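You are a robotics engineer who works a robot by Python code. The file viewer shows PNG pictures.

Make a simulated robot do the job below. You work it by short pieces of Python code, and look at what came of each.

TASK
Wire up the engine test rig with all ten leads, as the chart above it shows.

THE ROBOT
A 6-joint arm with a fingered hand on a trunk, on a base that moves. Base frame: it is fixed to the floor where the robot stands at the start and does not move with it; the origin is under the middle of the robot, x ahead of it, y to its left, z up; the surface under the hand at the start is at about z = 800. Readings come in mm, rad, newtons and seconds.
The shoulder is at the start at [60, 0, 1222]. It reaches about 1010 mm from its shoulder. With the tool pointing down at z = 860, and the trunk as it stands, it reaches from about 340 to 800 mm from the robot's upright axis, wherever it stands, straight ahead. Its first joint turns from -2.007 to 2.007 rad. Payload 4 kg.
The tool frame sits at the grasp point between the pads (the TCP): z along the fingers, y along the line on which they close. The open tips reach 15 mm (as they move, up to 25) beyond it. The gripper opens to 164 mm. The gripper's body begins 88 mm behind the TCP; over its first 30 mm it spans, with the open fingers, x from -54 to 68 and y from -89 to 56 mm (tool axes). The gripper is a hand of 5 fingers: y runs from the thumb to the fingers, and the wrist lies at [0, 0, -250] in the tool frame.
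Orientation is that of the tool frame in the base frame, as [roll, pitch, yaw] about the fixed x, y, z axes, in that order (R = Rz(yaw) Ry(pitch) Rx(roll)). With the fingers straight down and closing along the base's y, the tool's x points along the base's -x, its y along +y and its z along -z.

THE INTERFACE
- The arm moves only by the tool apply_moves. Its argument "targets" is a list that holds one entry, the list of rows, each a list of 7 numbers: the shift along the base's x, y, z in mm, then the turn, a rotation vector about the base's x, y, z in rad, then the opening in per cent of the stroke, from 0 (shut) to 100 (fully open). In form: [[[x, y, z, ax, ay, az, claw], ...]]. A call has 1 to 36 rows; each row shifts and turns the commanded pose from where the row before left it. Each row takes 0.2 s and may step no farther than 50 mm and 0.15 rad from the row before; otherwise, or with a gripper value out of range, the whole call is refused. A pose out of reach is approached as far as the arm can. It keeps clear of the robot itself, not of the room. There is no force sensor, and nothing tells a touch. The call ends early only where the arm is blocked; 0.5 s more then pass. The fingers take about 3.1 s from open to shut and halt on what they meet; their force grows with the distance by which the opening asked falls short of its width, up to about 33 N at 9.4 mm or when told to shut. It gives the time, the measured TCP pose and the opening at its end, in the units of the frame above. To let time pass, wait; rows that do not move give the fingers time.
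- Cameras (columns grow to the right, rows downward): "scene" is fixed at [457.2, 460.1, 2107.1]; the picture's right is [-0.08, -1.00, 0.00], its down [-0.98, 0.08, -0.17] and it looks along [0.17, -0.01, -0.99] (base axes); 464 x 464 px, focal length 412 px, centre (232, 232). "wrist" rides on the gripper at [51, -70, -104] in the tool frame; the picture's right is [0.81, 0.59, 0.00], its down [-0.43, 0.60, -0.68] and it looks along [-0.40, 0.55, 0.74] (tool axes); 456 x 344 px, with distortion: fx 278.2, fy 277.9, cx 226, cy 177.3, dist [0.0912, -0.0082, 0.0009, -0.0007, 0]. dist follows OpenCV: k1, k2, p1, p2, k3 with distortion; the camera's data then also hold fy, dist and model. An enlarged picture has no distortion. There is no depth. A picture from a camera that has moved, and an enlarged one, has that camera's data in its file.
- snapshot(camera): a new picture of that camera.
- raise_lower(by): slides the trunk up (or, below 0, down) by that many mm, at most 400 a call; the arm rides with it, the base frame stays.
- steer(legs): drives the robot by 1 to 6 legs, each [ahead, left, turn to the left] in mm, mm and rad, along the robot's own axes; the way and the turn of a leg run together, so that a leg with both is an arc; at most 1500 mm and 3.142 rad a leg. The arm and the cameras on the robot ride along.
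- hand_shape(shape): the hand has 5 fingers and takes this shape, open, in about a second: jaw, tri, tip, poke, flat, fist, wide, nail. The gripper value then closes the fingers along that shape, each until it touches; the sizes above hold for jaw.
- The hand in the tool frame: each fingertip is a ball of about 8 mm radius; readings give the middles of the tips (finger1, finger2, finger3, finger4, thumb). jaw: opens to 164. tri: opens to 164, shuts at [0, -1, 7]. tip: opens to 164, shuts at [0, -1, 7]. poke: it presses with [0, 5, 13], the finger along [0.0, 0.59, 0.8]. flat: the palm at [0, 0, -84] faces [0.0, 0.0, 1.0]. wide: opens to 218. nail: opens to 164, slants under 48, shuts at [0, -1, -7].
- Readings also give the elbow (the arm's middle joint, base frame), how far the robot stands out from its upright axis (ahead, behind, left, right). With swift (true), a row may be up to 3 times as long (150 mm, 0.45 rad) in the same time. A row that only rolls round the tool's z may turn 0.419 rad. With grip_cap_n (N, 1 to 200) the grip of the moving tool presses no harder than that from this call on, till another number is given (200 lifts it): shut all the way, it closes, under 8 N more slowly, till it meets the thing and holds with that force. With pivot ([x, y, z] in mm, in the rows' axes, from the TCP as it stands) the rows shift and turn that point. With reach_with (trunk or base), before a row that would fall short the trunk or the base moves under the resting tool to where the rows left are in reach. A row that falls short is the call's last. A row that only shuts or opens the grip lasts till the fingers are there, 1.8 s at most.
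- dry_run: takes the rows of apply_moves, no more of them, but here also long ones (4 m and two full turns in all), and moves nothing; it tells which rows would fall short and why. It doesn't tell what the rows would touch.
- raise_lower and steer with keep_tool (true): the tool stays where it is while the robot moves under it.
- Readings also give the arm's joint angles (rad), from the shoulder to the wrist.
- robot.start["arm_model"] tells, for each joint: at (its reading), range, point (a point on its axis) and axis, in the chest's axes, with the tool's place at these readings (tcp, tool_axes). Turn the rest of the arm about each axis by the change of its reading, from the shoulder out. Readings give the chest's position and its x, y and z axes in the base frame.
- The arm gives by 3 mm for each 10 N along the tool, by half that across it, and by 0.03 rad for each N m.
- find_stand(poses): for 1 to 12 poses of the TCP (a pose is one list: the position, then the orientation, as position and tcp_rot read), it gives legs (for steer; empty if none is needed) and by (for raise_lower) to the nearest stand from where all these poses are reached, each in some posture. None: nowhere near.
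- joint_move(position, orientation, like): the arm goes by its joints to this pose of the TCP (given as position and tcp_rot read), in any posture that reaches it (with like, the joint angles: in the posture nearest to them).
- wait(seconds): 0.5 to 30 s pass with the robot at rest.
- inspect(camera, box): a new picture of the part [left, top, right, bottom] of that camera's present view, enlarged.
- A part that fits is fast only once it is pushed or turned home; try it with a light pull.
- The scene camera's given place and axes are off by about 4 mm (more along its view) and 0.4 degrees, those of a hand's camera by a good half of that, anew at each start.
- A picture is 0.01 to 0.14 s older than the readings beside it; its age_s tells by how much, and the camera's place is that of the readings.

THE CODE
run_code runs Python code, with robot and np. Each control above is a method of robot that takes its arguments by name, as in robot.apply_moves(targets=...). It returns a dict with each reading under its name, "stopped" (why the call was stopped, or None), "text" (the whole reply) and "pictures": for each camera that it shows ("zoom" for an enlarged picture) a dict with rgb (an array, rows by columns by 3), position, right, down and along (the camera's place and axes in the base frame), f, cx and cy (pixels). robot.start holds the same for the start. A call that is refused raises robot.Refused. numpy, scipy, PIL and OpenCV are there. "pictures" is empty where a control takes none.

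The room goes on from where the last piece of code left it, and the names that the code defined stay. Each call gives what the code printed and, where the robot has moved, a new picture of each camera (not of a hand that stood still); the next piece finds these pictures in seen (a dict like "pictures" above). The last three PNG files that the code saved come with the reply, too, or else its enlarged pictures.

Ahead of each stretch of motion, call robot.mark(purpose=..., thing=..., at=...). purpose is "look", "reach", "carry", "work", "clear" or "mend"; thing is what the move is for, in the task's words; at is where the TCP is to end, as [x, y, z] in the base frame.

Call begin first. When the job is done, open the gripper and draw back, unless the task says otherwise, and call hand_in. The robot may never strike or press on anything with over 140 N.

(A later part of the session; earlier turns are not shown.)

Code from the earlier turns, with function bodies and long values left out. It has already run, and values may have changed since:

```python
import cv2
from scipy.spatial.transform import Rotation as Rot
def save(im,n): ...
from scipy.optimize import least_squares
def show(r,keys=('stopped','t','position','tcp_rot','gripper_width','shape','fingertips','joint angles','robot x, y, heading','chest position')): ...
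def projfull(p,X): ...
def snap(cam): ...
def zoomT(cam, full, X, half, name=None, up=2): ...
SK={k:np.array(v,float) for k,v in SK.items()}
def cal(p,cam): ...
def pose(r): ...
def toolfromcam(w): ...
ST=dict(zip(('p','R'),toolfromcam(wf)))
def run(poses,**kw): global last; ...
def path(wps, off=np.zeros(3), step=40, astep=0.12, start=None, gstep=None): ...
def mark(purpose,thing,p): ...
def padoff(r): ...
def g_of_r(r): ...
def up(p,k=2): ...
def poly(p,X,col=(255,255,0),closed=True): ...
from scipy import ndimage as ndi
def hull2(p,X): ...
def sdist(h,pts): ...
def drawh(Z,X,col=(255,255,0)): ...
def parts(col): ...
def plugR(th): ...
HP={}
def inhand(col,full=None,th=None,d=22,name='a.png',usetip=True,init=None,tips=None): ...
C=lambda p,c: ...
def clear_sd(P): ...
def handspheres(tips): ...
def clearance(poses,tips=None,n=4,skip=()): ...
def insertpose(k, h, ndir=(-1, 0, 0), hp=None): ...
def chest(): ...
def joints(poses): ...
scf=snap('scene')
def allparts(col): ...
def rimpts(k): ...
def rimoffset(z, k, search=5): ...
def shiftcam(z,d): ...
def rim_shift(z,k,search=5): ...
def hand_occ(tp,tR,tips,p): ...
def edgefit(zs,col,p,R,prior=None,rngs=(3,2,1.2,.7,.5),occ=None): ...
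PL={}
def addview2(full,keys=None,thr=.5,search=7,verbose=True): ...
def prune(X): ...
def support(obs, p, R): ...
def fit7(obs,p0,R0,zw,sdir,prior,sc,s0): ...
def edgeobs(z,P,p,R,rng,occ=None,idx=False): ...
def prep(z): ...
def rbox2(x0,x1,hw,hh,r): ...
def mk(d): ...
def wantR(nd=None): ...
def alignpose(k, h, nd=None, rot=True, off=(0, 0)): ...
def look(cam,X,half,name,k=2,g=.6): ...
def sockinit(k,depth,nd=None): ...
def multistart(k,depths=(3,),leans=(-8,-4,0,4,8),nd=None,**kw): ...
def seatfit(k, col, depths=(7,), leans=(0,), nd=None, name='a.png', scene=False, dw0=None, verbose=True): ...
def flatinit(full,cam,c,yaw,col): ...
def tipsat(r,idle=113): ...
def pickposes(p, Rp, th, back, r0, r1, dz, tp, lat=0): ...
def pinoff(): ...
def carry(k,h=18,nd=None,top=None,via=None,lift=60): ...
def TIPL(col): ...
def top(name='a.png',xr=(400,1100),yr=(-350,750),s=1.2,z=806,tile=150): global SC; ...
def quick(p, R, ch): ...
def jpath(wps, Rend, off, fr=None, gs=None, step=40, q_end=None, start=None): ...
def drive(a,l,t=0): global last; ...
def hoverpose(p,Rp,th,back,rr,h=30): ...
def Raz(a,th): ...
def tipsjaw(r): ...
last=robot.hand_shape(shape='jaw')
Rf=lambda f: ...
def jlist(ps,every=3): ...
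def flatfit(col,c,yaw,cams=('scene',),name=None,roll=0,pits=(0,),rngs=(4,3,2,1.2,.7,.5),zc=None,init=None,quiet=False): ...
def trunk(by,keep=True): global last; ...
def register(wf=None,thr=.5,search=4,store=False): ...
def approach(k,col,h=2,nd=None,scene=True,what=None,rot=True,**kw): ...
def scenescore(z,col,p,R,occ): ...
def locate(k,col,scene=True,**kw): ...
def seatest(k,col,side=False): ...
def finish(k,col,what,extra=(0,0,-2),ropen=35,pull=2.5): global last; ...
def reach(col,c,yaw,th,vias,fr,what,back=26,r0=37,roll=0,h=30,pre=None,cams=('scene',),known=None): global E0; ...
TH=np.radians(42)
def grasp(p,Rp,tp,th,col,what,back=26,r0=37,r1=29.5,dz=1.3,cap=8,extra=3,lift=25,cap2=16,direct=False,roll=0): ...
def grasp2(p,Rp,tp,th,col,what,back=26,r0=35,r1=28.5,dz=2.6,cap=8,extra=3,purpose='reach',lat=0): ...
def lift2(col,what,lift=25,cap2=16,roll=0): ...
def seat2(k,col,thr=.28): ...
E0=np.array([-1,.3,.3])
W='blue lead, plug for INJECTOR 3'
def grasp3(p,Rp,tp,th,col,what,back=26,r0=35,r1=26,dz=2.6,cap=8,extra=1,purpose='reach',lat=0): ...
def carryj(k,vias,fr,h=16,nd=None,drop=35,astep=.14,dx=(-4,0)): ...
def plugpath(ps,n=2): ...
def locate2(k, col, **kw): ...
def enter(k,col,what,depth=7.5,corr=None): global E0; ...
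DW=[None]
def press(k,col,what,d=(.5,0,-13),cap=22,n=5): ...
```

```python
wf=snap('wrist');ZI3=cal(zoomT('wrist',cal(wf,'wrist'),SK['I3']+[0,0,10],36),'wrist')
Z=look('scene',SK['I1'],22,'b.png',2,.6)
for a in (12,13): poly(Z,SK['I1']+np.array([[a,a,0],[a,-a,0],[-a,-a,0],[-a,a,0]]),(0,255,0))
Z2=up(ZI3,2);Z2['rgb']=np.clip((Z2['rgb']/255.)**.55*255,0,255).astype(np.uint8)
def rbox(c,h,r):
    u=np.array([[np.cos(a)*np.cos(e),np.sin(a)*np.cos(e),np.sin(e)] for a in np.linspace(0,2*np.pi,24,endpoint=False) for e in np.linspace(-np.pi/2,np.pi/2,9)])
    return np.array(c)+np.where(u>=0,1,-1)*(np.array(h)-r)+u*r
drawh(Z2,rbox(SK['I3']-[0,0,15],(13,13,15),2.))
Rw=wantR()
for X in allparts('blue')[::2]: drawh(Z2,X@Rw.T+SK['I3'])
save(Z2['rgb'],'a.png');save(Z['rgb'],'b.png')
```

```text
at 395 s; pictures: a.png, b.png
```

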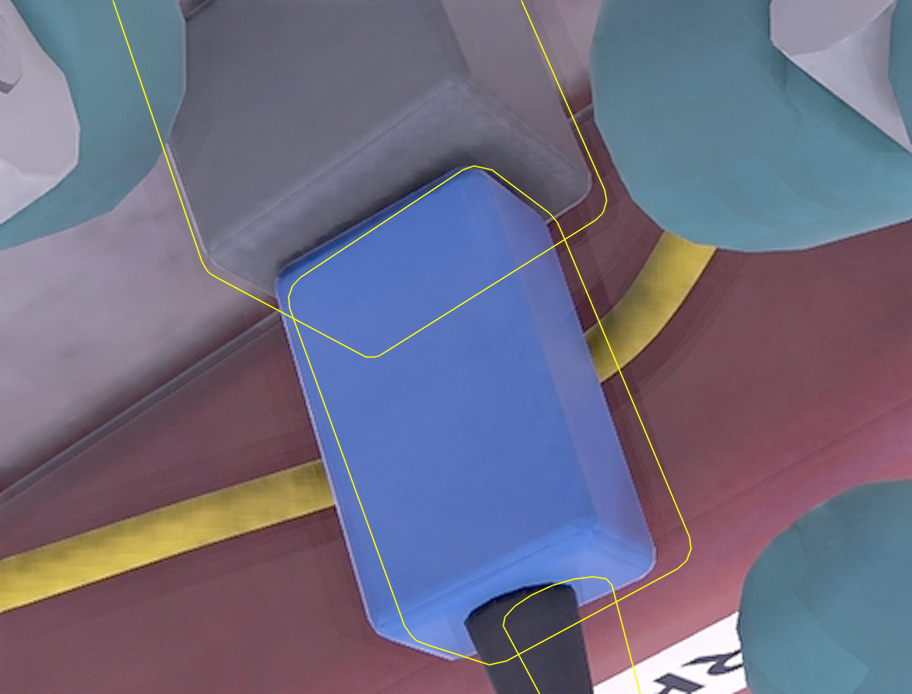

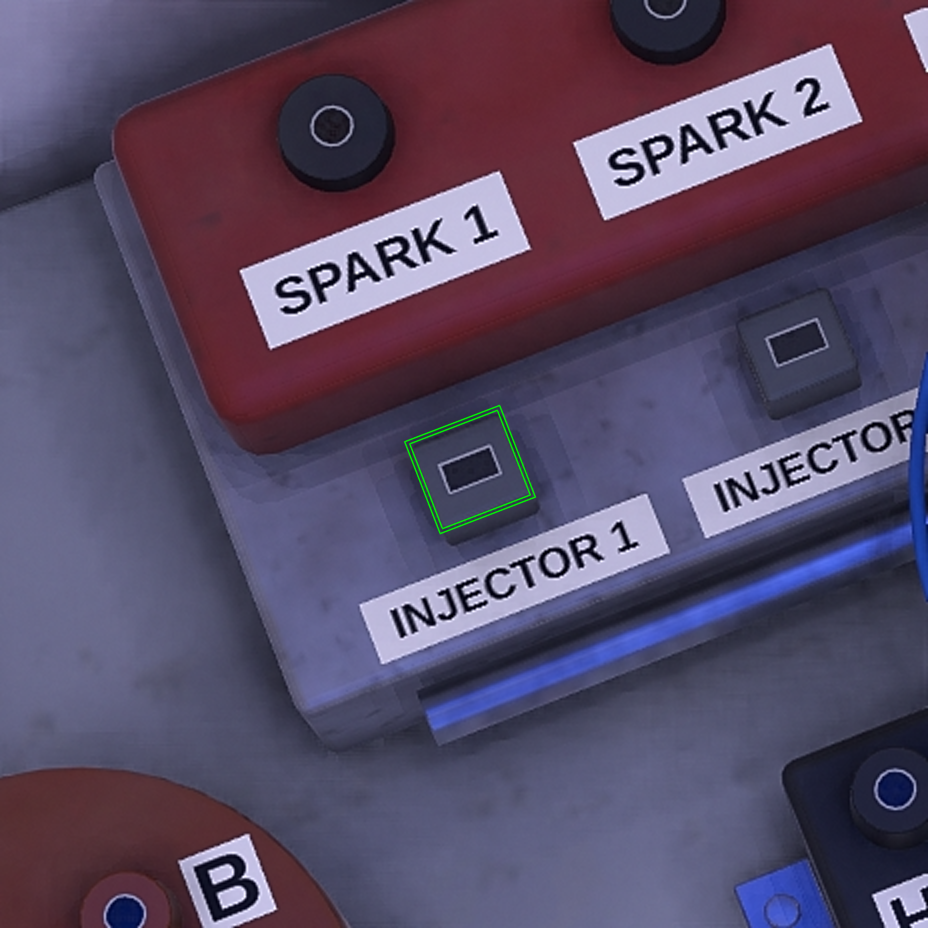

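```python
def edges1(z,X,rng,hide=()):
    prep(z);h=hull2(z,X);H,W=z['occ'].shape;sc=z['f']/np.linalg.norm(z['position']-X.mean(0));K=max(int(rng*sc),2)
    e=np.roll(h,-1,0)-h;L=np.linalg.norm(e,axis=1);cs=np.r_[0,np.cumsum(L)];s=np.arange(0,cs[-1],max(1.2,.5*sc));j=np.searchsorted(cs,s,'right')-1
    pts=h[j]+e[j]*((s-cs[j])/(L[j]+1e-9))[:,None];n=np.stack([e[j,1],-e[j,0]],1)/(L[j,None]+1e-9)
    ok=(pts[:,0]>K+2)&(pts[:,0]<W-K-2)&(pts[:,1]>K+2)&(pts[:,1]<H-K-2)
    for Y in hide: ok&=sdist(hull2(z,Y),pts)>max(.8,rng)*sc
    pts,n=pts[ok],n[ok];ok=~ndi.binary_dilation(z['occ'],iterations=K)[pts[:,1].astype(int),pts[:,0].astype(int)];pts,n=pts[ok],n[ok]
    if not len(pts): return np.zeros((0,2))
    ks=np.arange(-K-1,K+1.01,.25);q=(pts[:,None]+n[:,None]*ks[None,:,None]-.5).astype(np.float32)
    v=cv2.remap(z['feat'],q[...,0],q[...,1],cv2.INTER_CUBIC);g=np.linalg.norm(v[:,8:]-v[:,:-8],axis=2)/(v[:,8:]+v[:,:-8]+60).mean(2).mean(1,keepdims=True)*2;kk=ks[4:-4]
    pk=np.zeros(g.shape,bool);pk[:,1:-1]=(g[:,1:-1]>=g[:,:-2])&(g[:,1:-1]>=g[:,2:])&(g[:,1:-1]>.05)
    w=pk*np.minimum(g,.3+.15*g)*np.exp(-.5*(kk/K)**2);b=w.argmax(1);return (pts+n*kk[b][:,None])[w.max(1)>0]
def jointfit(z,k,col,a=12.6,fit_a=True,name='a.png',x0=None,rr=2.):
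    P=allparts(col);R0=wantR();x=np.zeros(10);x[9]=a
    if x0 is not None: x[:len(x0)]=x0
    def M(x):
        R=Rot.from_rotvec([-x[5],x[4],x[6]]).as_matrix()@R0
        return SK[k]+x[:3]+[x[7],x[8],x[3]],R,rbox(SK[k]+x[:3]-[0,0,11],(x[9],x[9],11),rr)
    for rng in (3,2.5,1.5,1,.6,.5):
        p,R,B=M(x);obs=edgeobs(z,P,p,R,rng);obs=[o for o in obs if o[1] is not P[1]];S=support(obs,p,R)
        c=edges1(z,B,min(rng,1.5),[P[0]@R.T+p,rbox(SK[k]-[0,0,25],(18,18,9),1)]);s_=rng/3;m=np.linalg.norm(z['position']-p)/z['f']
        def f(x):
            p,R,B=M(x);res=np.concatenate([((projfull(z,X@R.T+p)-cc)*n).sum(1) for _,X,n,cc in S]+[sdist(hull2(z,B),c)])*m
            return np.r_[np.sign(res)*s_*np.sqrt(np.log1p((res/s_)**2)),x[:3]*.15,x[7:9]*1.5,(x[9]-a)*(.3 if fit_a else 20),x[6]*5]
        s=least_squares(f,x,x_scale=[1,1,1,1,.03,.03,.03,1,1,1],max_nfev=25);x=s.x
    p,R,B=M(x);print('gap %.2f lean X %.1f Y %.1f twist %.1f'%(x[3],*np.degrees(x[4:7])),'off',x[7:9].round(2),'shift',x[:3],'a %.2f'%x[9],'q',np.sum(abs(s.fun[:-7])<.15),len(s.fun)-7,len(c))
    if name:
        Z=up(z,2);Z['rgb']=np.clip((Z['rgb']/255.)**.55*255,0,255).astype(np.uint8);drawh(Z,B)
        for X in P[::2]: drawh(Z,X@R.T+p)
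        save(Z['rgb'],name)
    return x
x=jointfit(ZI3,'I3','blue',x0=[0,-.7,0,0,-.05,-.04])
```

```text
gap 1.74 lean X -1.7 Y -3.1 twist 1.4 off [-0.1 -0.3] shift [ 1.7 -1.  -3.2] a 13.02 q 192 214 47
at 395 s; pictures: a.png
```

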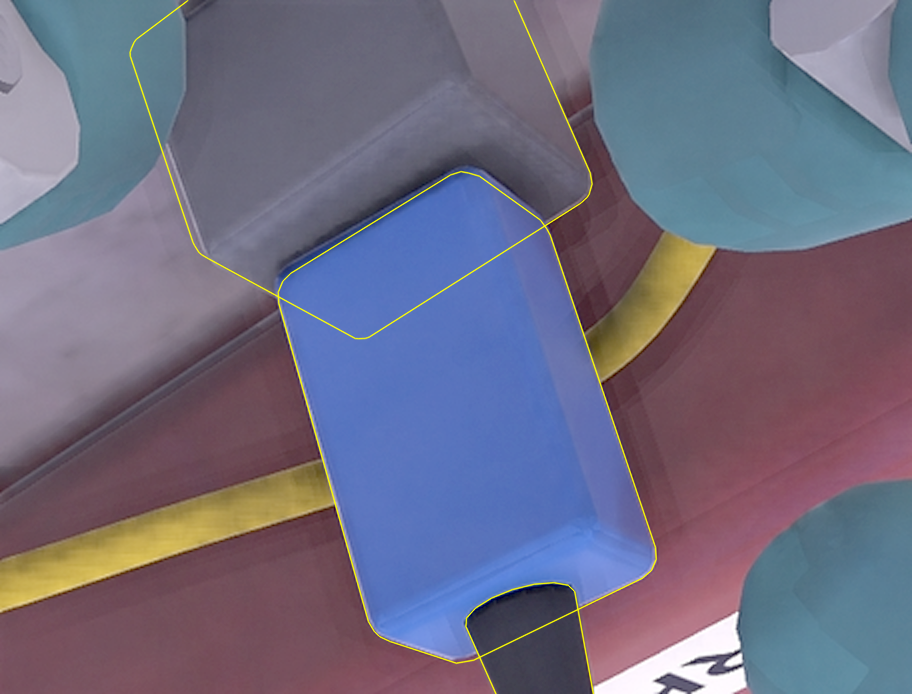

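```python
ims=[]
for k in ('I4','U3','U4','U2','CT'):
    z=cal(zoomT('scene',cal(scf,'scene'),SK[k]+[0,0,20],40),'scene');p_=SK[k];R_=wantR()
    Z=dict(z);Z['rgb']=np.clip((z['rgb']/255.)**.6*255,0,255).astype(np.uint8);u,v=projfull(Z,p_+[0,0,20])[0];h=int(22*z['f']/np.linalg.norm(z['position']-p_));kf=300/(2*h)
    M=np.array([[kf,0,150-kf*(u-.5)-.5],[0,kf,150-kf*(v-.5)-.5]]);Z['rgb']=cv2.warpAffine(Z['rgb'],M,(300,300),flags=cv2.INTER_CUBIC);Z.update(f=z['f']*kf,cx=150+kf*(z['cx']-u),cy=150+kf*(z['cy']-v))
    for X in allparts('blue')[::2]: drawh(Z,X@R_.T+p_)
    ims.append(Z['rgb'])
save(np.hstack(ims),'a.png')
look('wrist',SK['I3']+[-7,0,0],12,'b.png',2,.45);
```

```text
at 395 s; pictures: a.png, b.png
```

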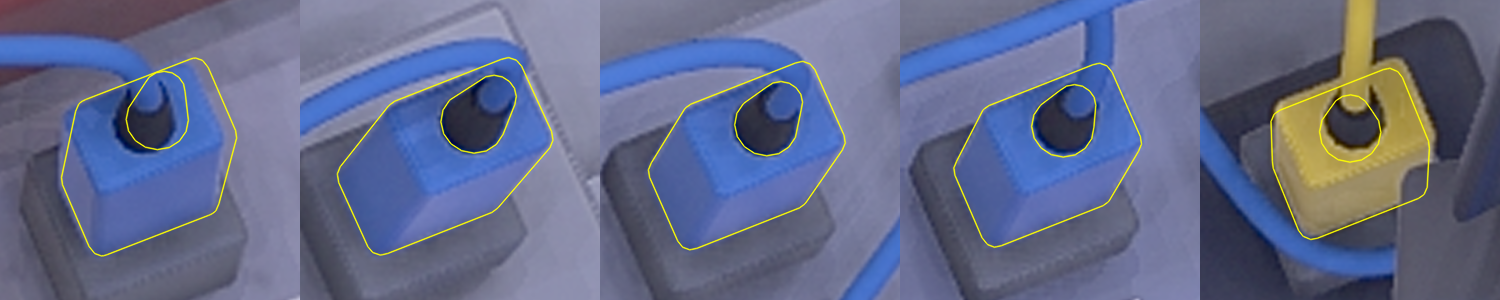

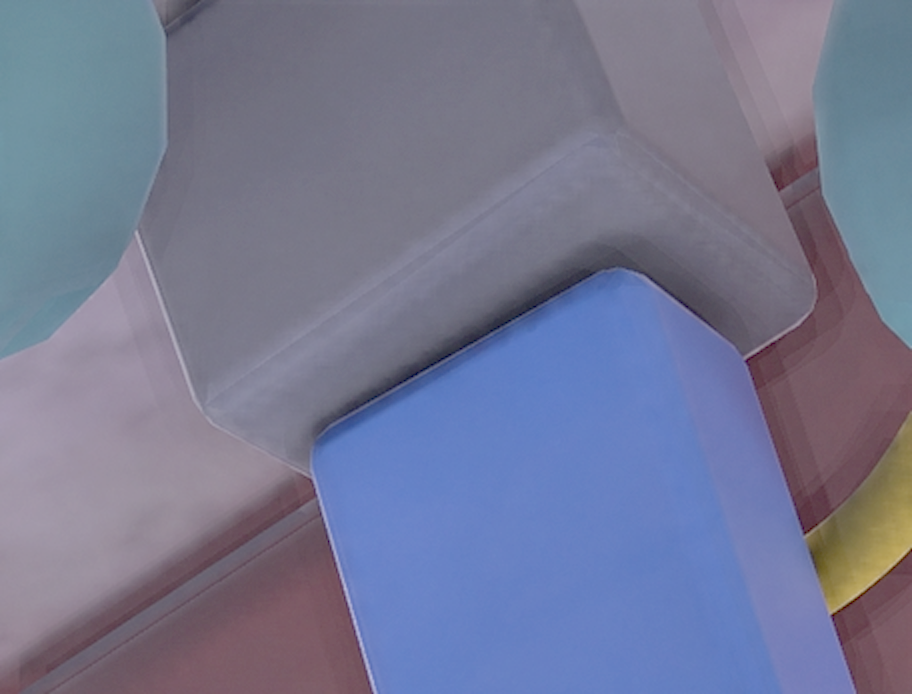

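```python
wf=snap('wrist');tp,tR=toolfromcam(wf);e=ST['p']-tp-np.array([.3,.5,1.])   # command = true + e
R=ST['R'];g=g_of_r(20.5);k='I3'
top_=SK[k]+[-1.2,-1.2,33]
def shoulder(k,e,R,top_,r=20.5,push=13):
    g=g_of_r(r);ps=[]
    for h,rr in ((15,30),(15,25),(14,r),(10.5,r),(7.4,r)): ps.append((top_+[0,0,h]+e-R@padoff(rr),R,g_of_r(rr)))
    return ps
ps=shoulder(k,e,R,top_);print([ (q[0]-ST['p']).round(1) for q in ps],clearance(ps[-1:],tipsjaw(20.5),skip=('plugI3',)))
mark('work',W,ps[-1][0]);r=run(ps,grip_cap_n=8);show(r,('fingertips',));E0=pose(last)[0]-ST['p']
def zshot(k):
    wf=snap('wrist');return cal(zoomT('wrist',cal(wf,'wrist'),SK[k]+[0,0,10],36),'wrist')
Za=zshot(k);tp,tR=toolfromcam(snap('wrist'));print(np.array(last['fingertips'])[1:3]@tR.T+tp-SK[k])
x=jointfit(Za,'I3','blue',x0=[0,-.7,0,0,-.05,-.04])
```

```text
[array([ 0.7, -1.7,  4.4]), array([ 4.1, -1.8,  6.6]), array([ 7.2, -1.9,  7.5]), array([ 7.2, -1.9,  4. ]), array([ 7.2, -1.9,  0.9])] [('I3', (22.0, 'f5', 0)), ('cover', (22.4, 'f2', 0)), ('engine', (36.0, 'f5', 0)), ('plugI4', (43.2, 'f4', 0))]
t 396.9 err [-1.   2.   0.7] rot mrad [ 4.8 -3.5  2.2] w 26.9 q [0.079, 0.548, 0.0, 1.482, 0.098, 0.55, -0.141]
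fingertips [[16.7, -4.7, 5.3], [10.6, 14.7, 5.1], [-11.0, 15.1, 5.2], [-16.6, -5.7, 4.9], [0.2, -18.3, 5.1]]
[[ -4.4  10.2  42.8]
 [ -4.3 -11.4  42.7]]
gap -0.90 lean X -3.9 Y -2.3 twist -0.1 off [0. 0.] shift [0.1 0.3 0.7] a 12.77 q 88 97 24
at 397 s; pictures: scene, wrist, a.png
```

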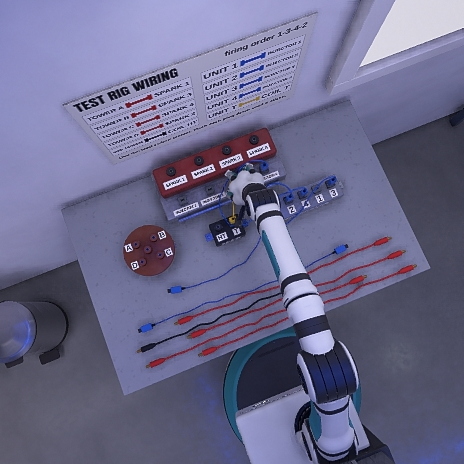

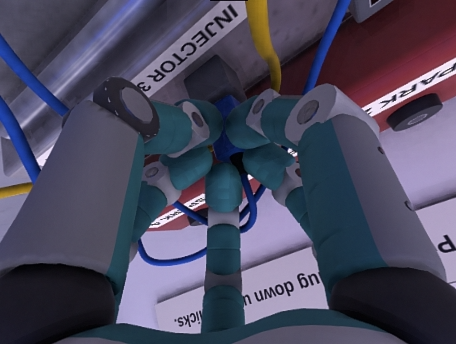

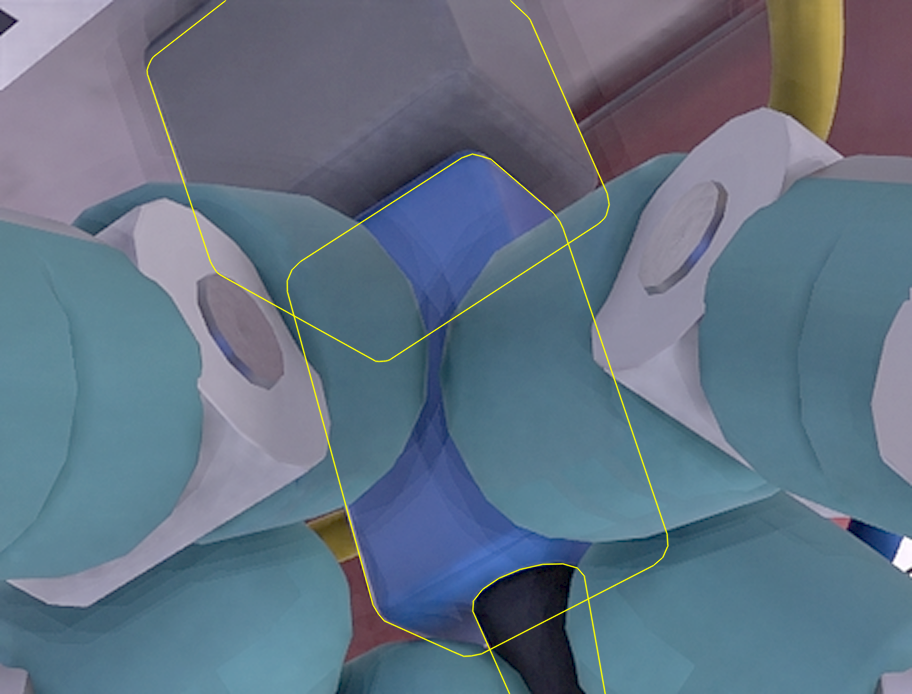

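```python
p0=ST['p'].copy();g=ST['g']
ps=[(p0+np.array(d),R,g) for d in ((2,0,-1),(3,.2,-3),(3.2,.3,-6.5),(3.5,.4,-10),(3.8,.5,-13),(4,.5,-15))]
mark('work',W,ps[-1][0]);r=run(ps);show(r,('fingertips',));print('gives',pose(r)[0]-ST['p']-E0)
Zb=zshot(k);tp,tR=toolfromcam(snap('wrist'));print(np.array(last['fingertips'])[1:3]@tR.T+tp-SK[k])
x=jointfit(Zb,'I3','blue',x0=[0,0,0,-.5,-.02,-.02])
```

```text
t 398.7 err [ 1.   2.3 11.2] rot mrad [  2.5 -24.5   4.1] w 24.8 q [0.077, 0.562, 0.0, 1.482, 0.103, 0.515, -0.147]
fingertips [[19.9, -5.6, 6.6], [12.8, 18.9, 6.6], [-13.9, 17.8, 8.2], [-20.0, -6.3, 7.1], [0.0, -21.1, 7.0]]
gives [ 2.   0.4 10.5]
[[  4.3  11.8  38.4]
 [  3.9 -14.9  36.1]]
gap -1.32 lean X 3.3 Y 0.3 twist -1.8 off [0.1 0.2] shift [ 0.2 -0.7  0.6] a 13.06 q 121 129 28
at 399 s; pictures: scene, wrist, a.png
```

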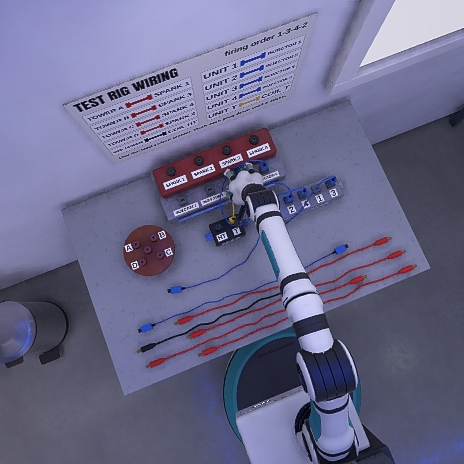

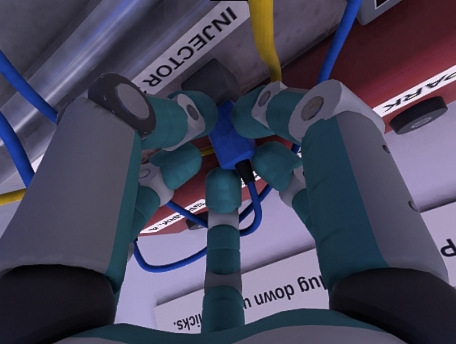

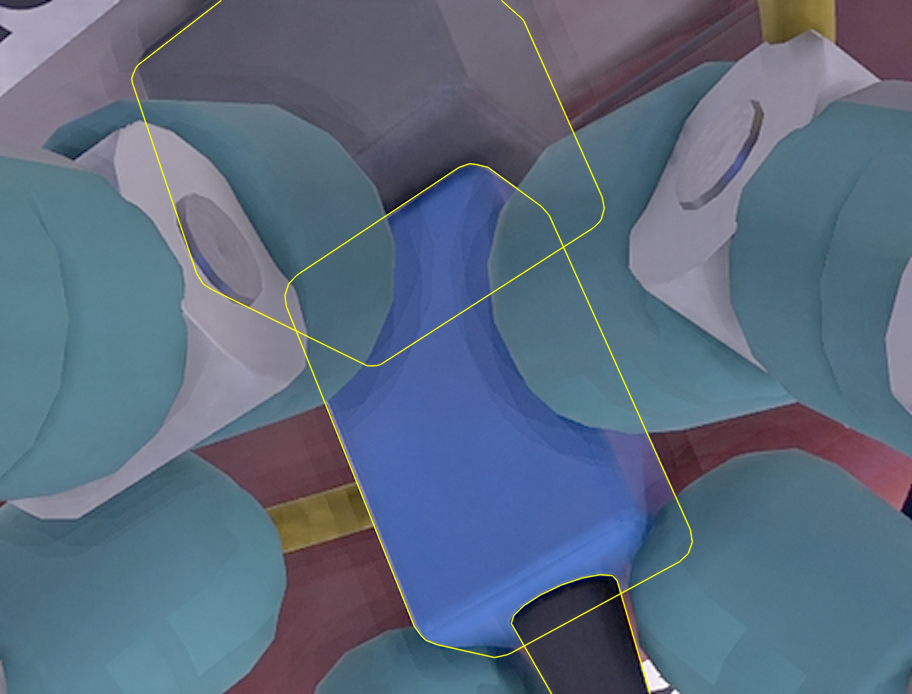

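```python
p0=ST['p'].copy();R=ST['R']
ps=[(p0+np.array(d),R,g_of_r(rr)) for d,rr in (((-2,0,6),20.5),((-5,0,13),25),((-11,0,18),30),((-22,0,24),35))]
mark('clear',W,ps[-1][0]);r=run(ps)
W='blue lead, plug for INJECTOR 2'
cur=ST['p']+ST['R']@padoff(35)
p,Rp,tp=reach('blue',(672.6,453.4),80,TH,[(780,230,1020),(690,360,945)],[.25,.75],W,r0=35,pre=[cur+[-35,0,35]])
top('b.png',xr=(560,1080),yr=(-200,520),s=1.8,z=880)
```

```text
t 400.0 err [0.8 1.4 1.7] rot mrad [ 5.8 -1.5  3.2] w 51.7 q [0.079, 0.49, 0.0, 1.545, 0.098, 0.545, -0.143]
flat blue [675.4 468.9 806.8] yaw 78.0 pitch -0.2 roll -0.3 q 195 223
{'err': np.float64(0.0), 'margin': np.float64(0.39), 'j6min': np.float64(0.55), 'dq': np.float64(0.12), 'end': [-0.2, 0.39, 0.0, 1.97, 1.06, 0.78, 1.18]} 20 [('cap', (10.6, 'f1', 18)), ('table', (30.5, 'f2', 18)), ('TC', (36.0, 'f1', 18)), ('plugI3', (41.0, 'f2', 0))] down: [('table', (0.5, 'f2', 0)), ('cap', (2.9, 'f1', 0)), ('TC', (30.7, 'f1', 0)), ('TD', (62.3, 'f1', 0))]
t 404.6 err [-1.   1.1  1.8] rot mrad [-7.7 -5.5  2.5] w 53.7 q [-0.208, 0.38, 0.0, 1.974, 1.061, 0.771, 1.18]
flat blue [673.7 469.8 805. ] yaw 78.2 pitch -0.4 roll 1.6 q 201 201
at 405 s; pictures: scene, wrist, c.png, a.png, b.png
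```

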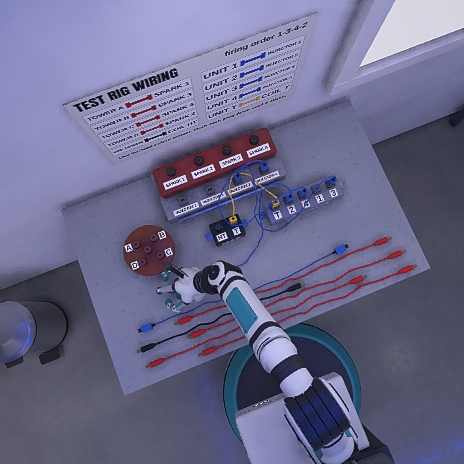

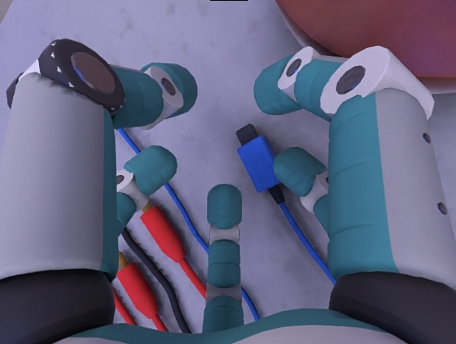

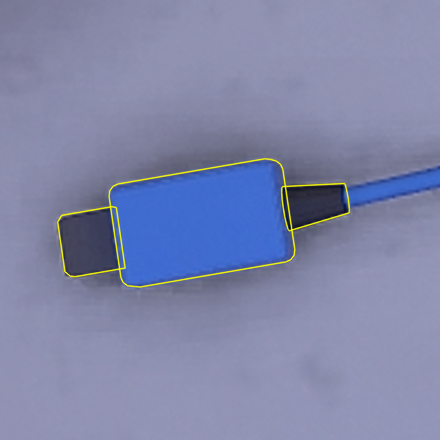

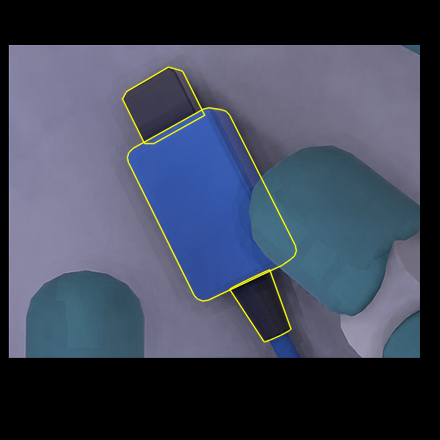

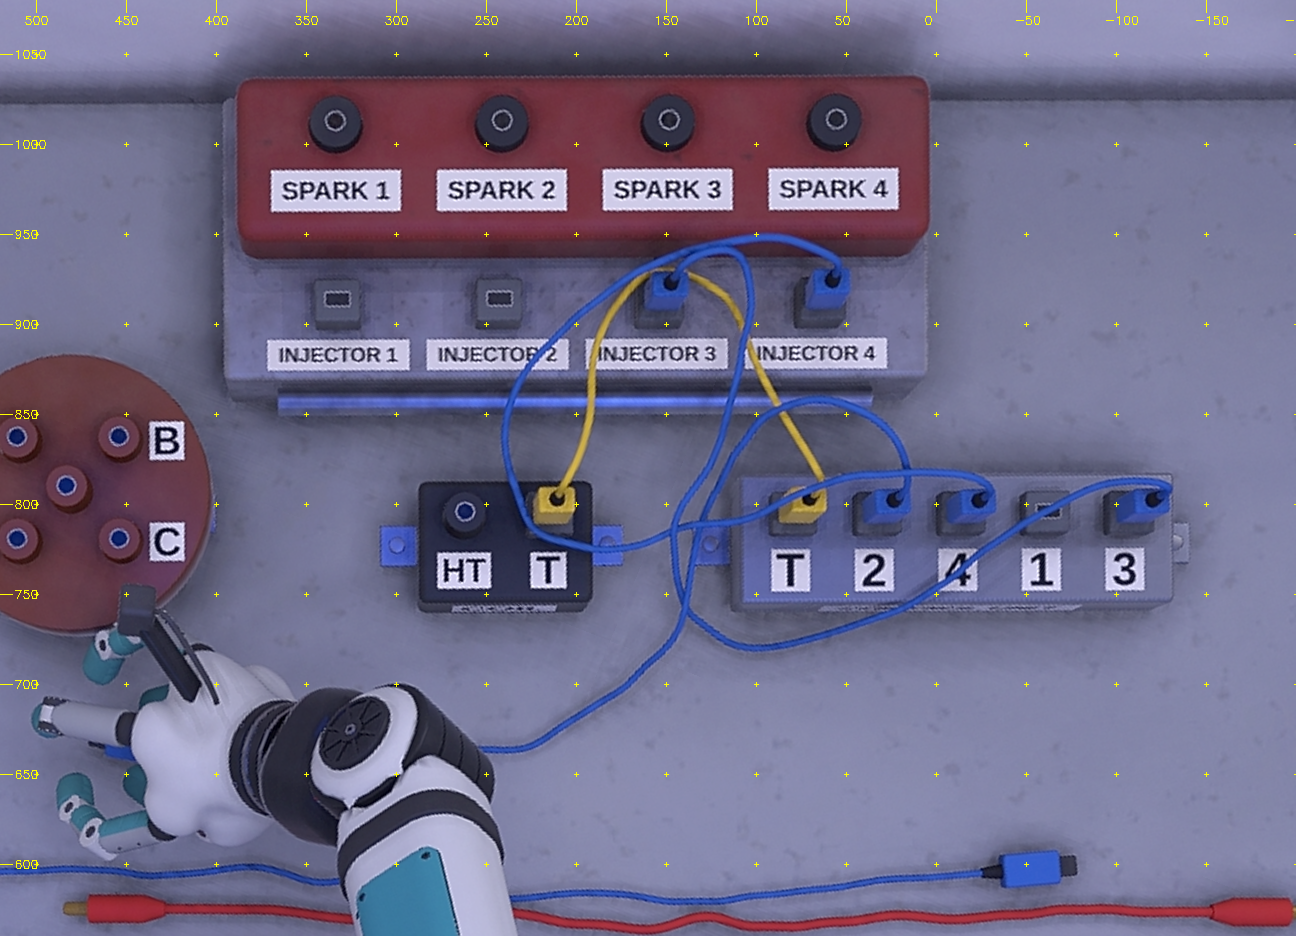

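```python
Rq=Rot.from_euler('z',3,degrees=True).as_matrix()@Rp;pq=p-26*Rp[:,0]+26*Rq[:,0]
ok=grasp3(pq,Rq,tp,TH,'blue',W)
if ok: lift2('blue',W,cap2=14);print(PL['p'])
else: look('wrist',p-Rp[:,0]*16,45,'a.png',1,.6)
```

```text
t 412.1 err [-0.5  1.2  0.7] rot mrad [-4.9 -9.4  0.8] w 33.1 q [-0.19, 0.461, 0.0, 1.967, 1.103, 0.782, 1.052]
fingertips [[13.5, -3.9, 1.0], [14.9, 12.1, 3.6], [-15.7, 13.8, 4.1], [-14.4, -4.6, 0.7], [0.5, -16.9, 2.4]]
squeeze on: True
t 413.4 err [0.6 0.6 0.8] rot mrad [-4.9 -9.4  0.8] w 32.5 q [-0.19, 0.41, 0.0, 1.96, 1.054, 0.808, 1.122]
fingertips [[11.8, -4.1, 1.3], [15.0, 9.7, 2.9], [-16.3, 11.9, 3.1], [-13.0, -4.2, 1.0], [0.2, -13.0, 0.5]]
theta 44.8 yaw -1.1 roll -3.0 q 98/98 tips [-26.3 -15.5   3. ] [-27.1  15.9   3. ] [-11.6  -1.9  21.5] dw [-0.  0. -0.] []
[674.  475.6 839.3]
at 414 s; pictures: scene, wrist, a.png
```

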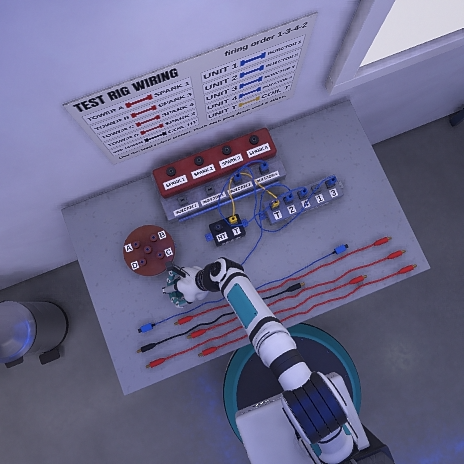

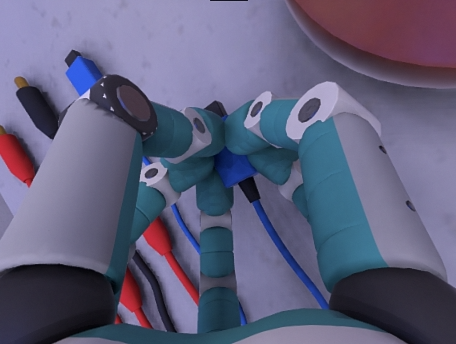

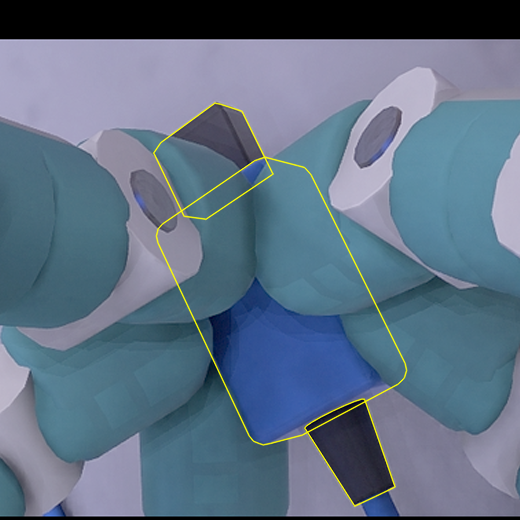

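```python
ps,J=carryj('I2',[(675,380,920),(725,235,1000),(840,205,1010)],[.15,.6,.92],h=16,dx=(-3,-6));plugpath(ps)
assert J['margin']>.1 and J['j6min']>.15
mark('carry',W,ps[-1][0]);r=run(ps);show(r,('fingertips',))
PL['dw']=np.zeros(3);locate2('I2','blue',ths=(-4,3,10))
top('c.png',xr=(560,1080),yr=(-200,520),s=1.5,z=880)
```

```text
{'err': np.float64(0.0), 'margin': np.float64(0.29), 'j6min': np.float64(0.23), 'dq': np.float64(0.11), 'end': [-0.09, 0.48, 0.0, 1.65, -0.35, 0.23, 0.44]} 20 [('cover', (30.9, 'f2', 18)), ('I2', (31.8, 'f5', 18)), ('plugCT', (34.9, 'f5', 18)), ('HT', (46.6, 'f5', 18))] seated: [('I2', (5.5, 'f5', 0)), ('engine', (20.0, 'f5', 0)), ('cover', (20.6, 'f2', 0)), ('plugCT', (21.5, 'f5', 0))]
[676. 474. 851.] [ 0.1  1.  -0.1]
[679. 423. 902.] [ 0.1  1.  -0.2]
[690. 378. 924.] [ 0.   0.9 -0.4]
[703. 333. 940.] [-0.   0.8 -0.6]
[718. 287. 957.] [-0.   0.7 -0.7]
[744. 251. 969.] [-0.   0.6 -0.8]
[790. 232. 970.] [-0.   0.4 -0.9]
[838. 214. 971.] [ 0.   0.2 -1. ]
[895. 230. 941.] [ 0.  0. -1.]
[913. 241. 906.] [-0.  0. -1.]
[914. 243. 897.] [-0.  0. -1.]
t 418.3 err [0.1 1.7 1.1] rot mrad [-2.8 -3.5  5.4] w 26.5 q [-0.093, 0.478, 0.0, 1.662, -0.349, 0.222, 0.442]
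fingertips [[12.7, -5.4, 1.5], [14.6, 8.3, 3.5], [-15.1, 10.4, 3.1], [-13.9, -4.2, 2.0], [0.1, -11.2, 1.7]]
reg ['S1', 'I2', 'S3'] own rim [ 0.5 -0.2  1. ] 0.67
scene s 1.5 score 1156.0 at 0 1068.0
theta 55.6 yaw -0.2 roll -3.0 q 87/89 tips [-27.9 -15.1   3.6] [-29.3  14.7   3.7] [-18.3  -1.5  21.5] dw [ 0.8 -0.1  0.9] []
  tip-sock [ 8.1  1.3 13.8] lean [11.1  0.4] twist 0.3 pin-sock [-3.2  1.3 52. ]
at 423 s; pictures: scene, wrist, a.png, b.png, c.png
```

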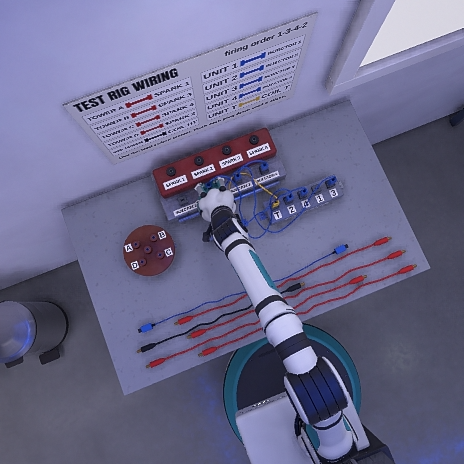

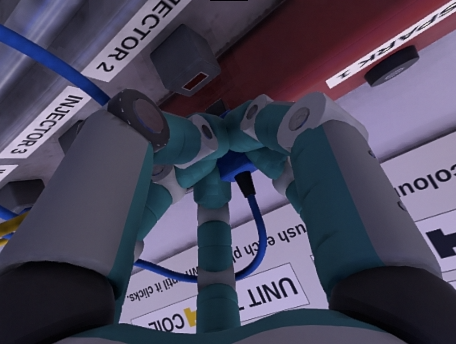

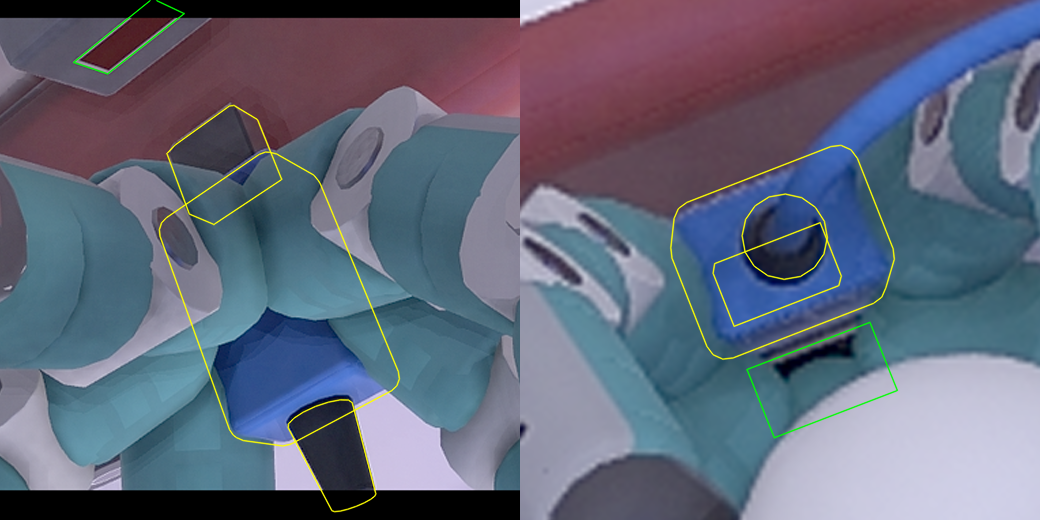

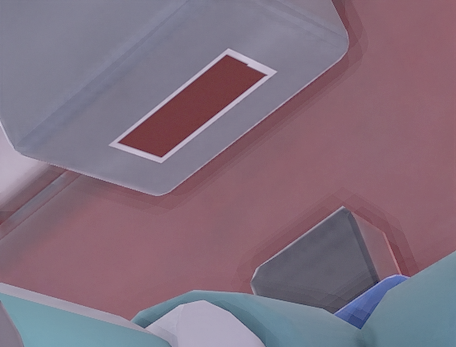

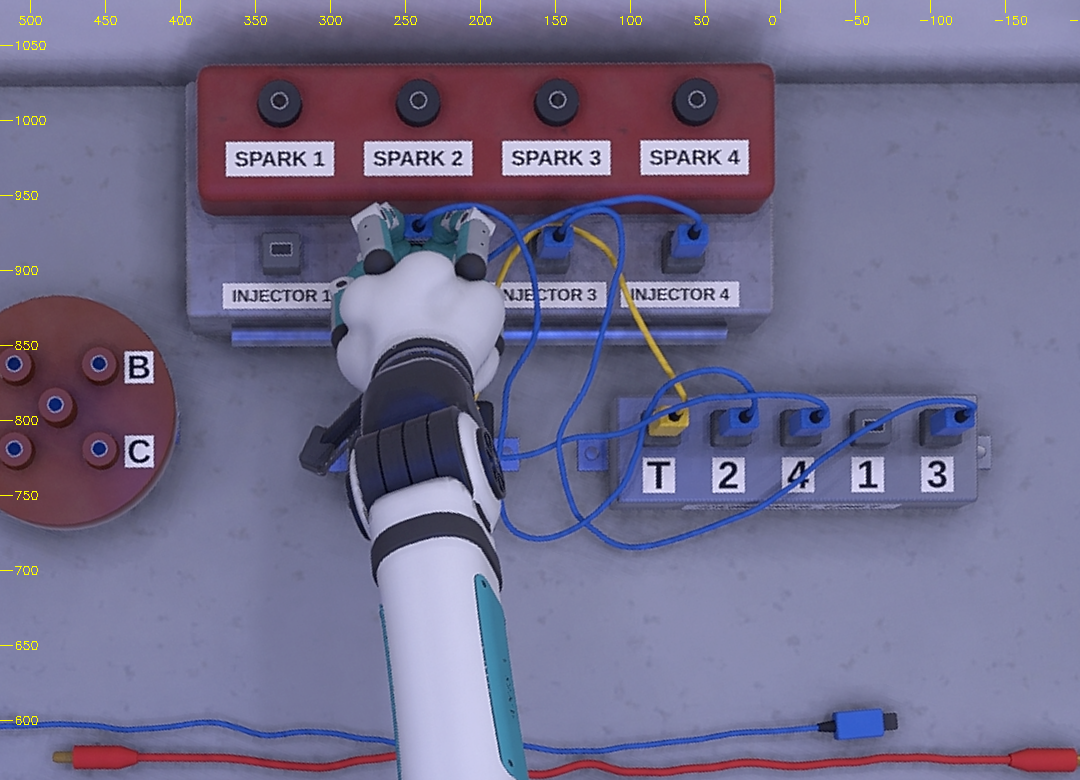

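```python
look('wrist',SK['I3']+[0,0,3],20,'c.png',1,.5)
def approach2(k,col,what,h=3.5,nd=None,**kw):
    p1,R1=alignpose(k,h,nd);g=ST['g'];o=HP['p']
    ps=path([(p1+R1@o+[0,0,5],R1,g,7),(p1+R1@o,R1,g,4)],off=o,astep=.07);J=joints(ps);print(J,clearance(ps));assert J['margin']>.02
    mark('carry',what,p1);r=run(ps);show(r,('fingertips',));locate2(k,col,**kw)
approach2('I2','blue',W,ths=(0,4))
```

```text
{'err': np.float64(0.0), 'margin': np.float64(0.8), 'j6min': np.float64(0.28), 'dq': np.float64(0.09), 'end': [-0.09, 0.55, 0.0, 1.48, -0.15, 0.52, 0.24]} [('cover', (25.9, 'f2', 5)), ('I2', (26.9, 'f5', 5)), ('plugCT', (37.3, 'f5', 0)), ('plugI3', (47.0, 'f4', 5))]
t 426.5 err [-0.3  0.2 -0.4] rot mrad [ 1.4 -2.4 12.1] w 18.9 q [-0.086, 0.545, 0.0, 1.492, -0.131, 0.511, 0.216]
fingertips [[11.6, -3.9, 3.4], [15.2, 7.6, 5.8], [-15.6, 9.1, 4.1], [-12.2, -4.2, 3.2], [-0.3, -8.9, 1.9]]
reg ['S1', 'I2'] own rim [0.8 0.4 0.9] 0.45
scene s 0.5 score 14.0 at 0 6.0
theta 56.7 yaw -0.4 roll -1.1 q 101/101 tips [-26.1 -15.2   2.8] [-28.2  15.6   3.1] [-20.2  -0.1  19.1] dw [-0.   0.7  1.4] []
  tip-sock [-1.2 -0.1  4. ] lean [ 0.8 -0.2] twist -1.6 pin-sock [-4.7 -0.1 42.1]
at 430 s; pictures: scene, wrist, c.png, a.png, b.png
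```

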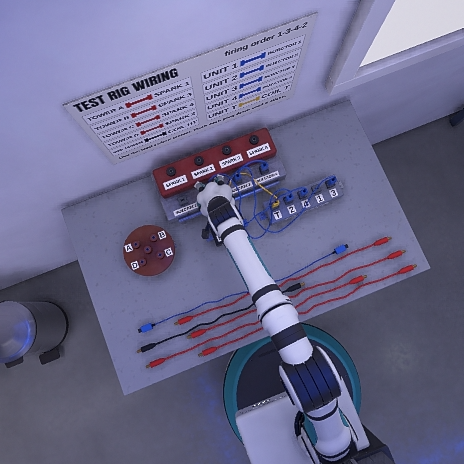

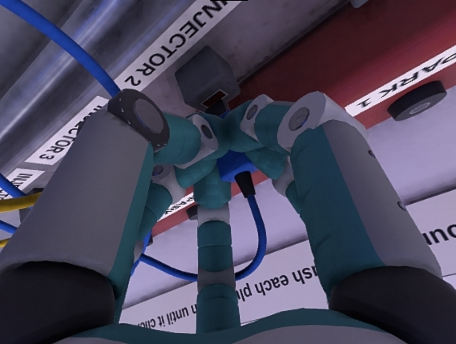

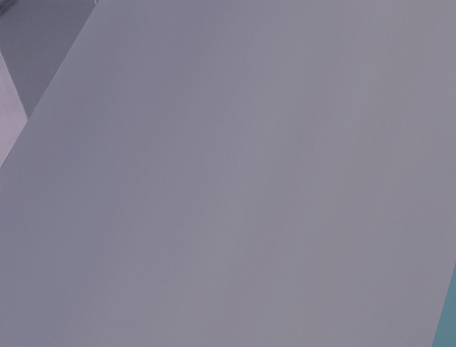

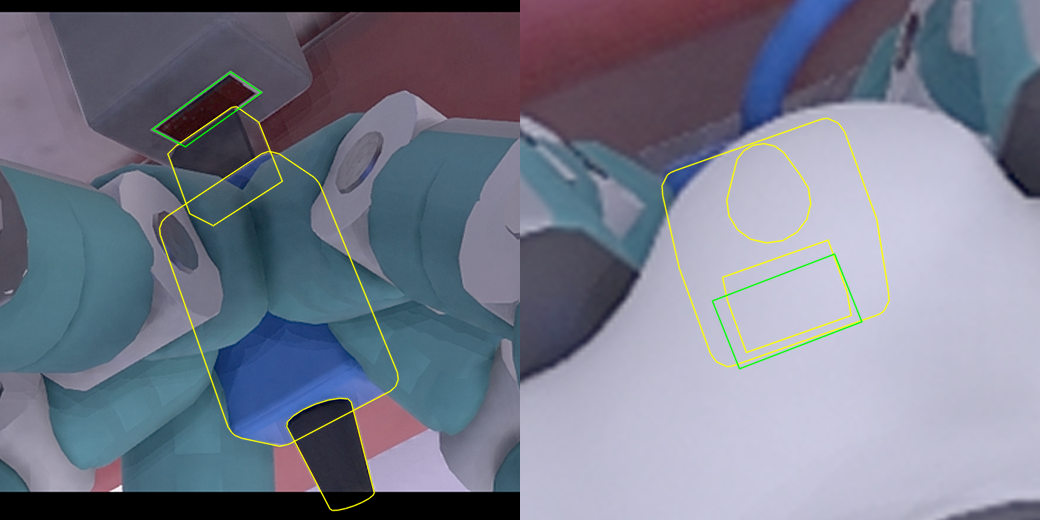

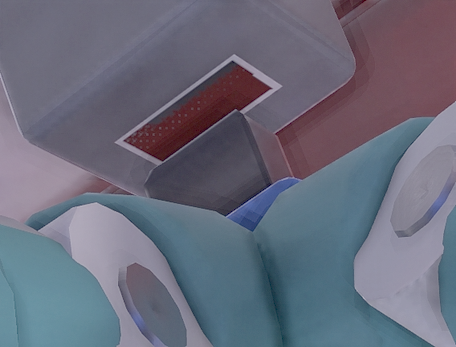

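```python
def enter(k,col,what,depth=7.5,corr=None):
    global E0
    p0=ST['p'].copy();R=ST['R'];E0=pose(last)[0]-p0;d=PL['tip']-SK[k];h=d[2];c=-d*[1,1,0] if corr is None else np.array([*corr,0.])
    zs=[h*.45,h-.3,h+2.5,h+5.2,h+depth] if h>3 else [max(h-.5,.3),h+2.5,h+5.2,h+depth]
    ps=[(p0+c-[0,0,z],R,0) for z in zs]
    mark('work',what,ps[-1][0]);r=run(ps);show(r,('fingertips',));print('gives',pose(r)[0]-ST['p']-E0)
    DW[0]=PL['dw'].copy()
    locate(k,col,scene=False,rim=False,dw0=DW[0],rngs=(2,1.5,1.2,.8,.6,.5),ths=(0,-4,4));look('wrist',SK[k]+[0,0,4],16,'b.png',1,.5)
enter('I2','blue',W,corr=(1.3,0))
```

```text
t 431.1 err [-0.1  0.5  3.4] rot mrad [ 0.1 -7.4  6.1] w 18.9 q [-0.086, 0.557, 0.0, 1.497, -0.136, 0.492, 0.225]
fingertips [[11.6, -3.9, 3.4], [15.2, 7.6, 5.8], [-15.6, 9.1, 4.1], [-12.2, -4.2, 3.2], [-0.3, -8.9, 1.9]]
gives [0.1 0.3 3.9]
theta 53.1 yaw -0.7 roll -0.2 q 91/96 tips [-25.8 -14.8   1.9] [-27.7  16.    1.8] [-18.8   0.5  17.5] dw [-0.   0.7  1.4] []
  tip-sock [-5.1  1.7 -4.1] lean [-2.6 -0.3] twist -2.6 pin-sock [-5.3  1.4 33.7]
at 433 s; pictures: scene, wrist, a.png, b.png
```

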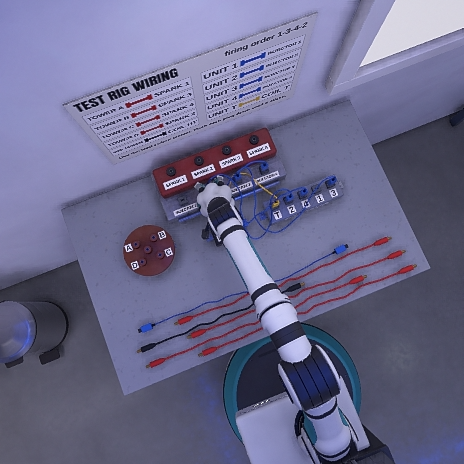

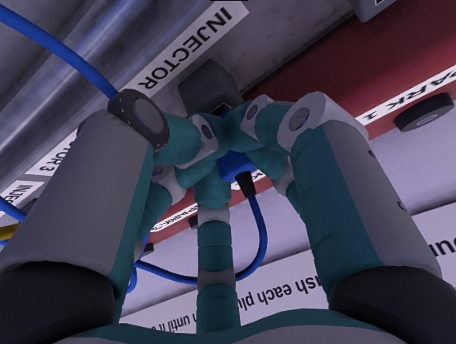

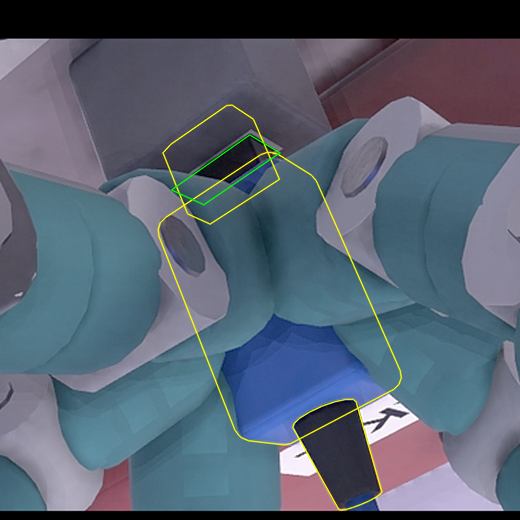

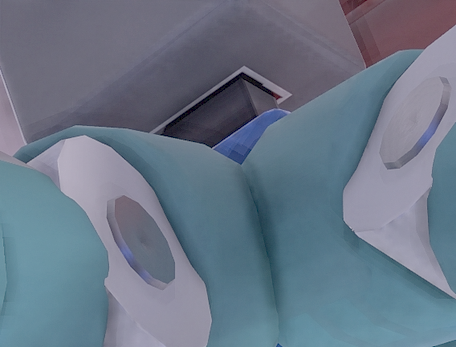

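```python
press('I2','blue',W,d=(.5,0,-14.5))
```

```text
t 434.1 err [-1.9  1.  10.9] rot mrad [  3.9 -11.6   9.1] w 14.2 q [-0.086, 0.567, 0.0, 1.506, -0.14, 0.468, 0.227]
fingertips [[11.6, -3.9, 3.4], [15.3, 7.4, 4.8], [-15.1, 8.0, 5.2], [-12.2, -4.2, 3.2], [0.7, 0.2, -4.4]]
gives [-1.7  0.8 11.4]
theta 56.1 yaw -0.3 roll -1.6 q 90/92 tips [-26.4 -15.4   4.2] [-26.3  15.    4.3] [-30.   -1.1  15.7] dw [-0.   0.7  1.4] []
  tip-sock [  0.8   1.1 -10. ] lean [ 0.9 -0. ] twist -1.1 pin-sock [-4.   1.4 27.3]
at 434 s; pictures: scene, wrist, a.png, b.png
```

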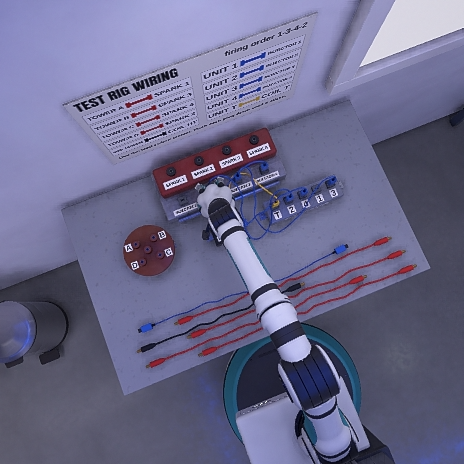

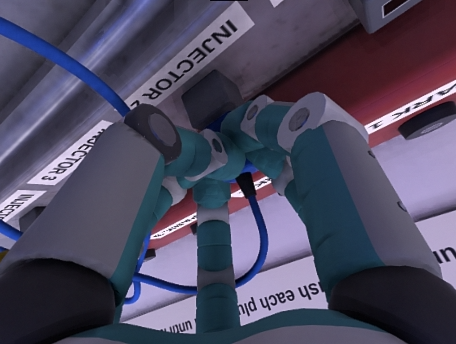

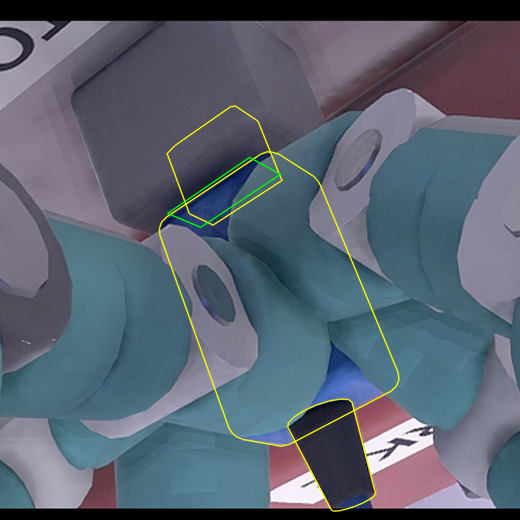

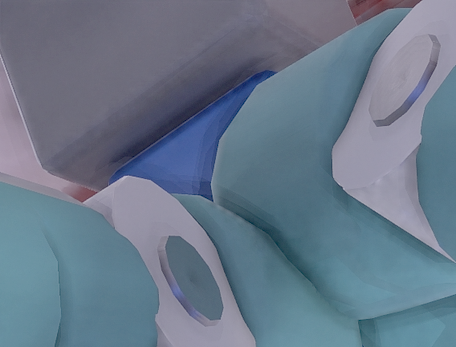

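```python
finish('I2','blue',W,extra=(0,0,-1.5))
show(last,('fingertips',))
x=jointfit(zshot('I2'),'I2','blue')
top('c.png',xr=(440,1080),yr=(-300,700),s=1.3,z=850)
```

```text
t 434.6 err [-1.9  0.9 12.6] rot mrad [  2.8 -13.5   6.1] w 14.1 q [-0.086, 0.567, 0.0, 1.506, -0.145, 0.468, 0.234]
t 435.9 err [ 1.8  1.1 -2.3] rot mrad [ 0.5 -0.4  7.1] w 6.4 q [-0.087, 0.557, 0.0, 1.503, -0.136, 0.49, 0.223]
t 437.8 err [-1.4  1.4 -1.6] rot mrad [ 2.3 -3.5 11.1] w 54.2 q [-0.089, 0.511, 0.0, 1.559, -0.143, 0.48, 0.232]
fingertips [[32.7, -11.5, 6.3], [19.9, 28.1, 5.4], [-22.4, 28.9, 6.6], [-33.4, -11.1, 6.0], [0.1, -34.8, 6.2]]
gap 0.11 lean X -0.2 Y -1.3 twist 1.6 off [-0.1 -0.3] shift [ 0.7  0.1 -0.8] a 12.67 q 197 222 44
at 438 s; pictures: scene, wrist, b.png, a.png, c.png
```

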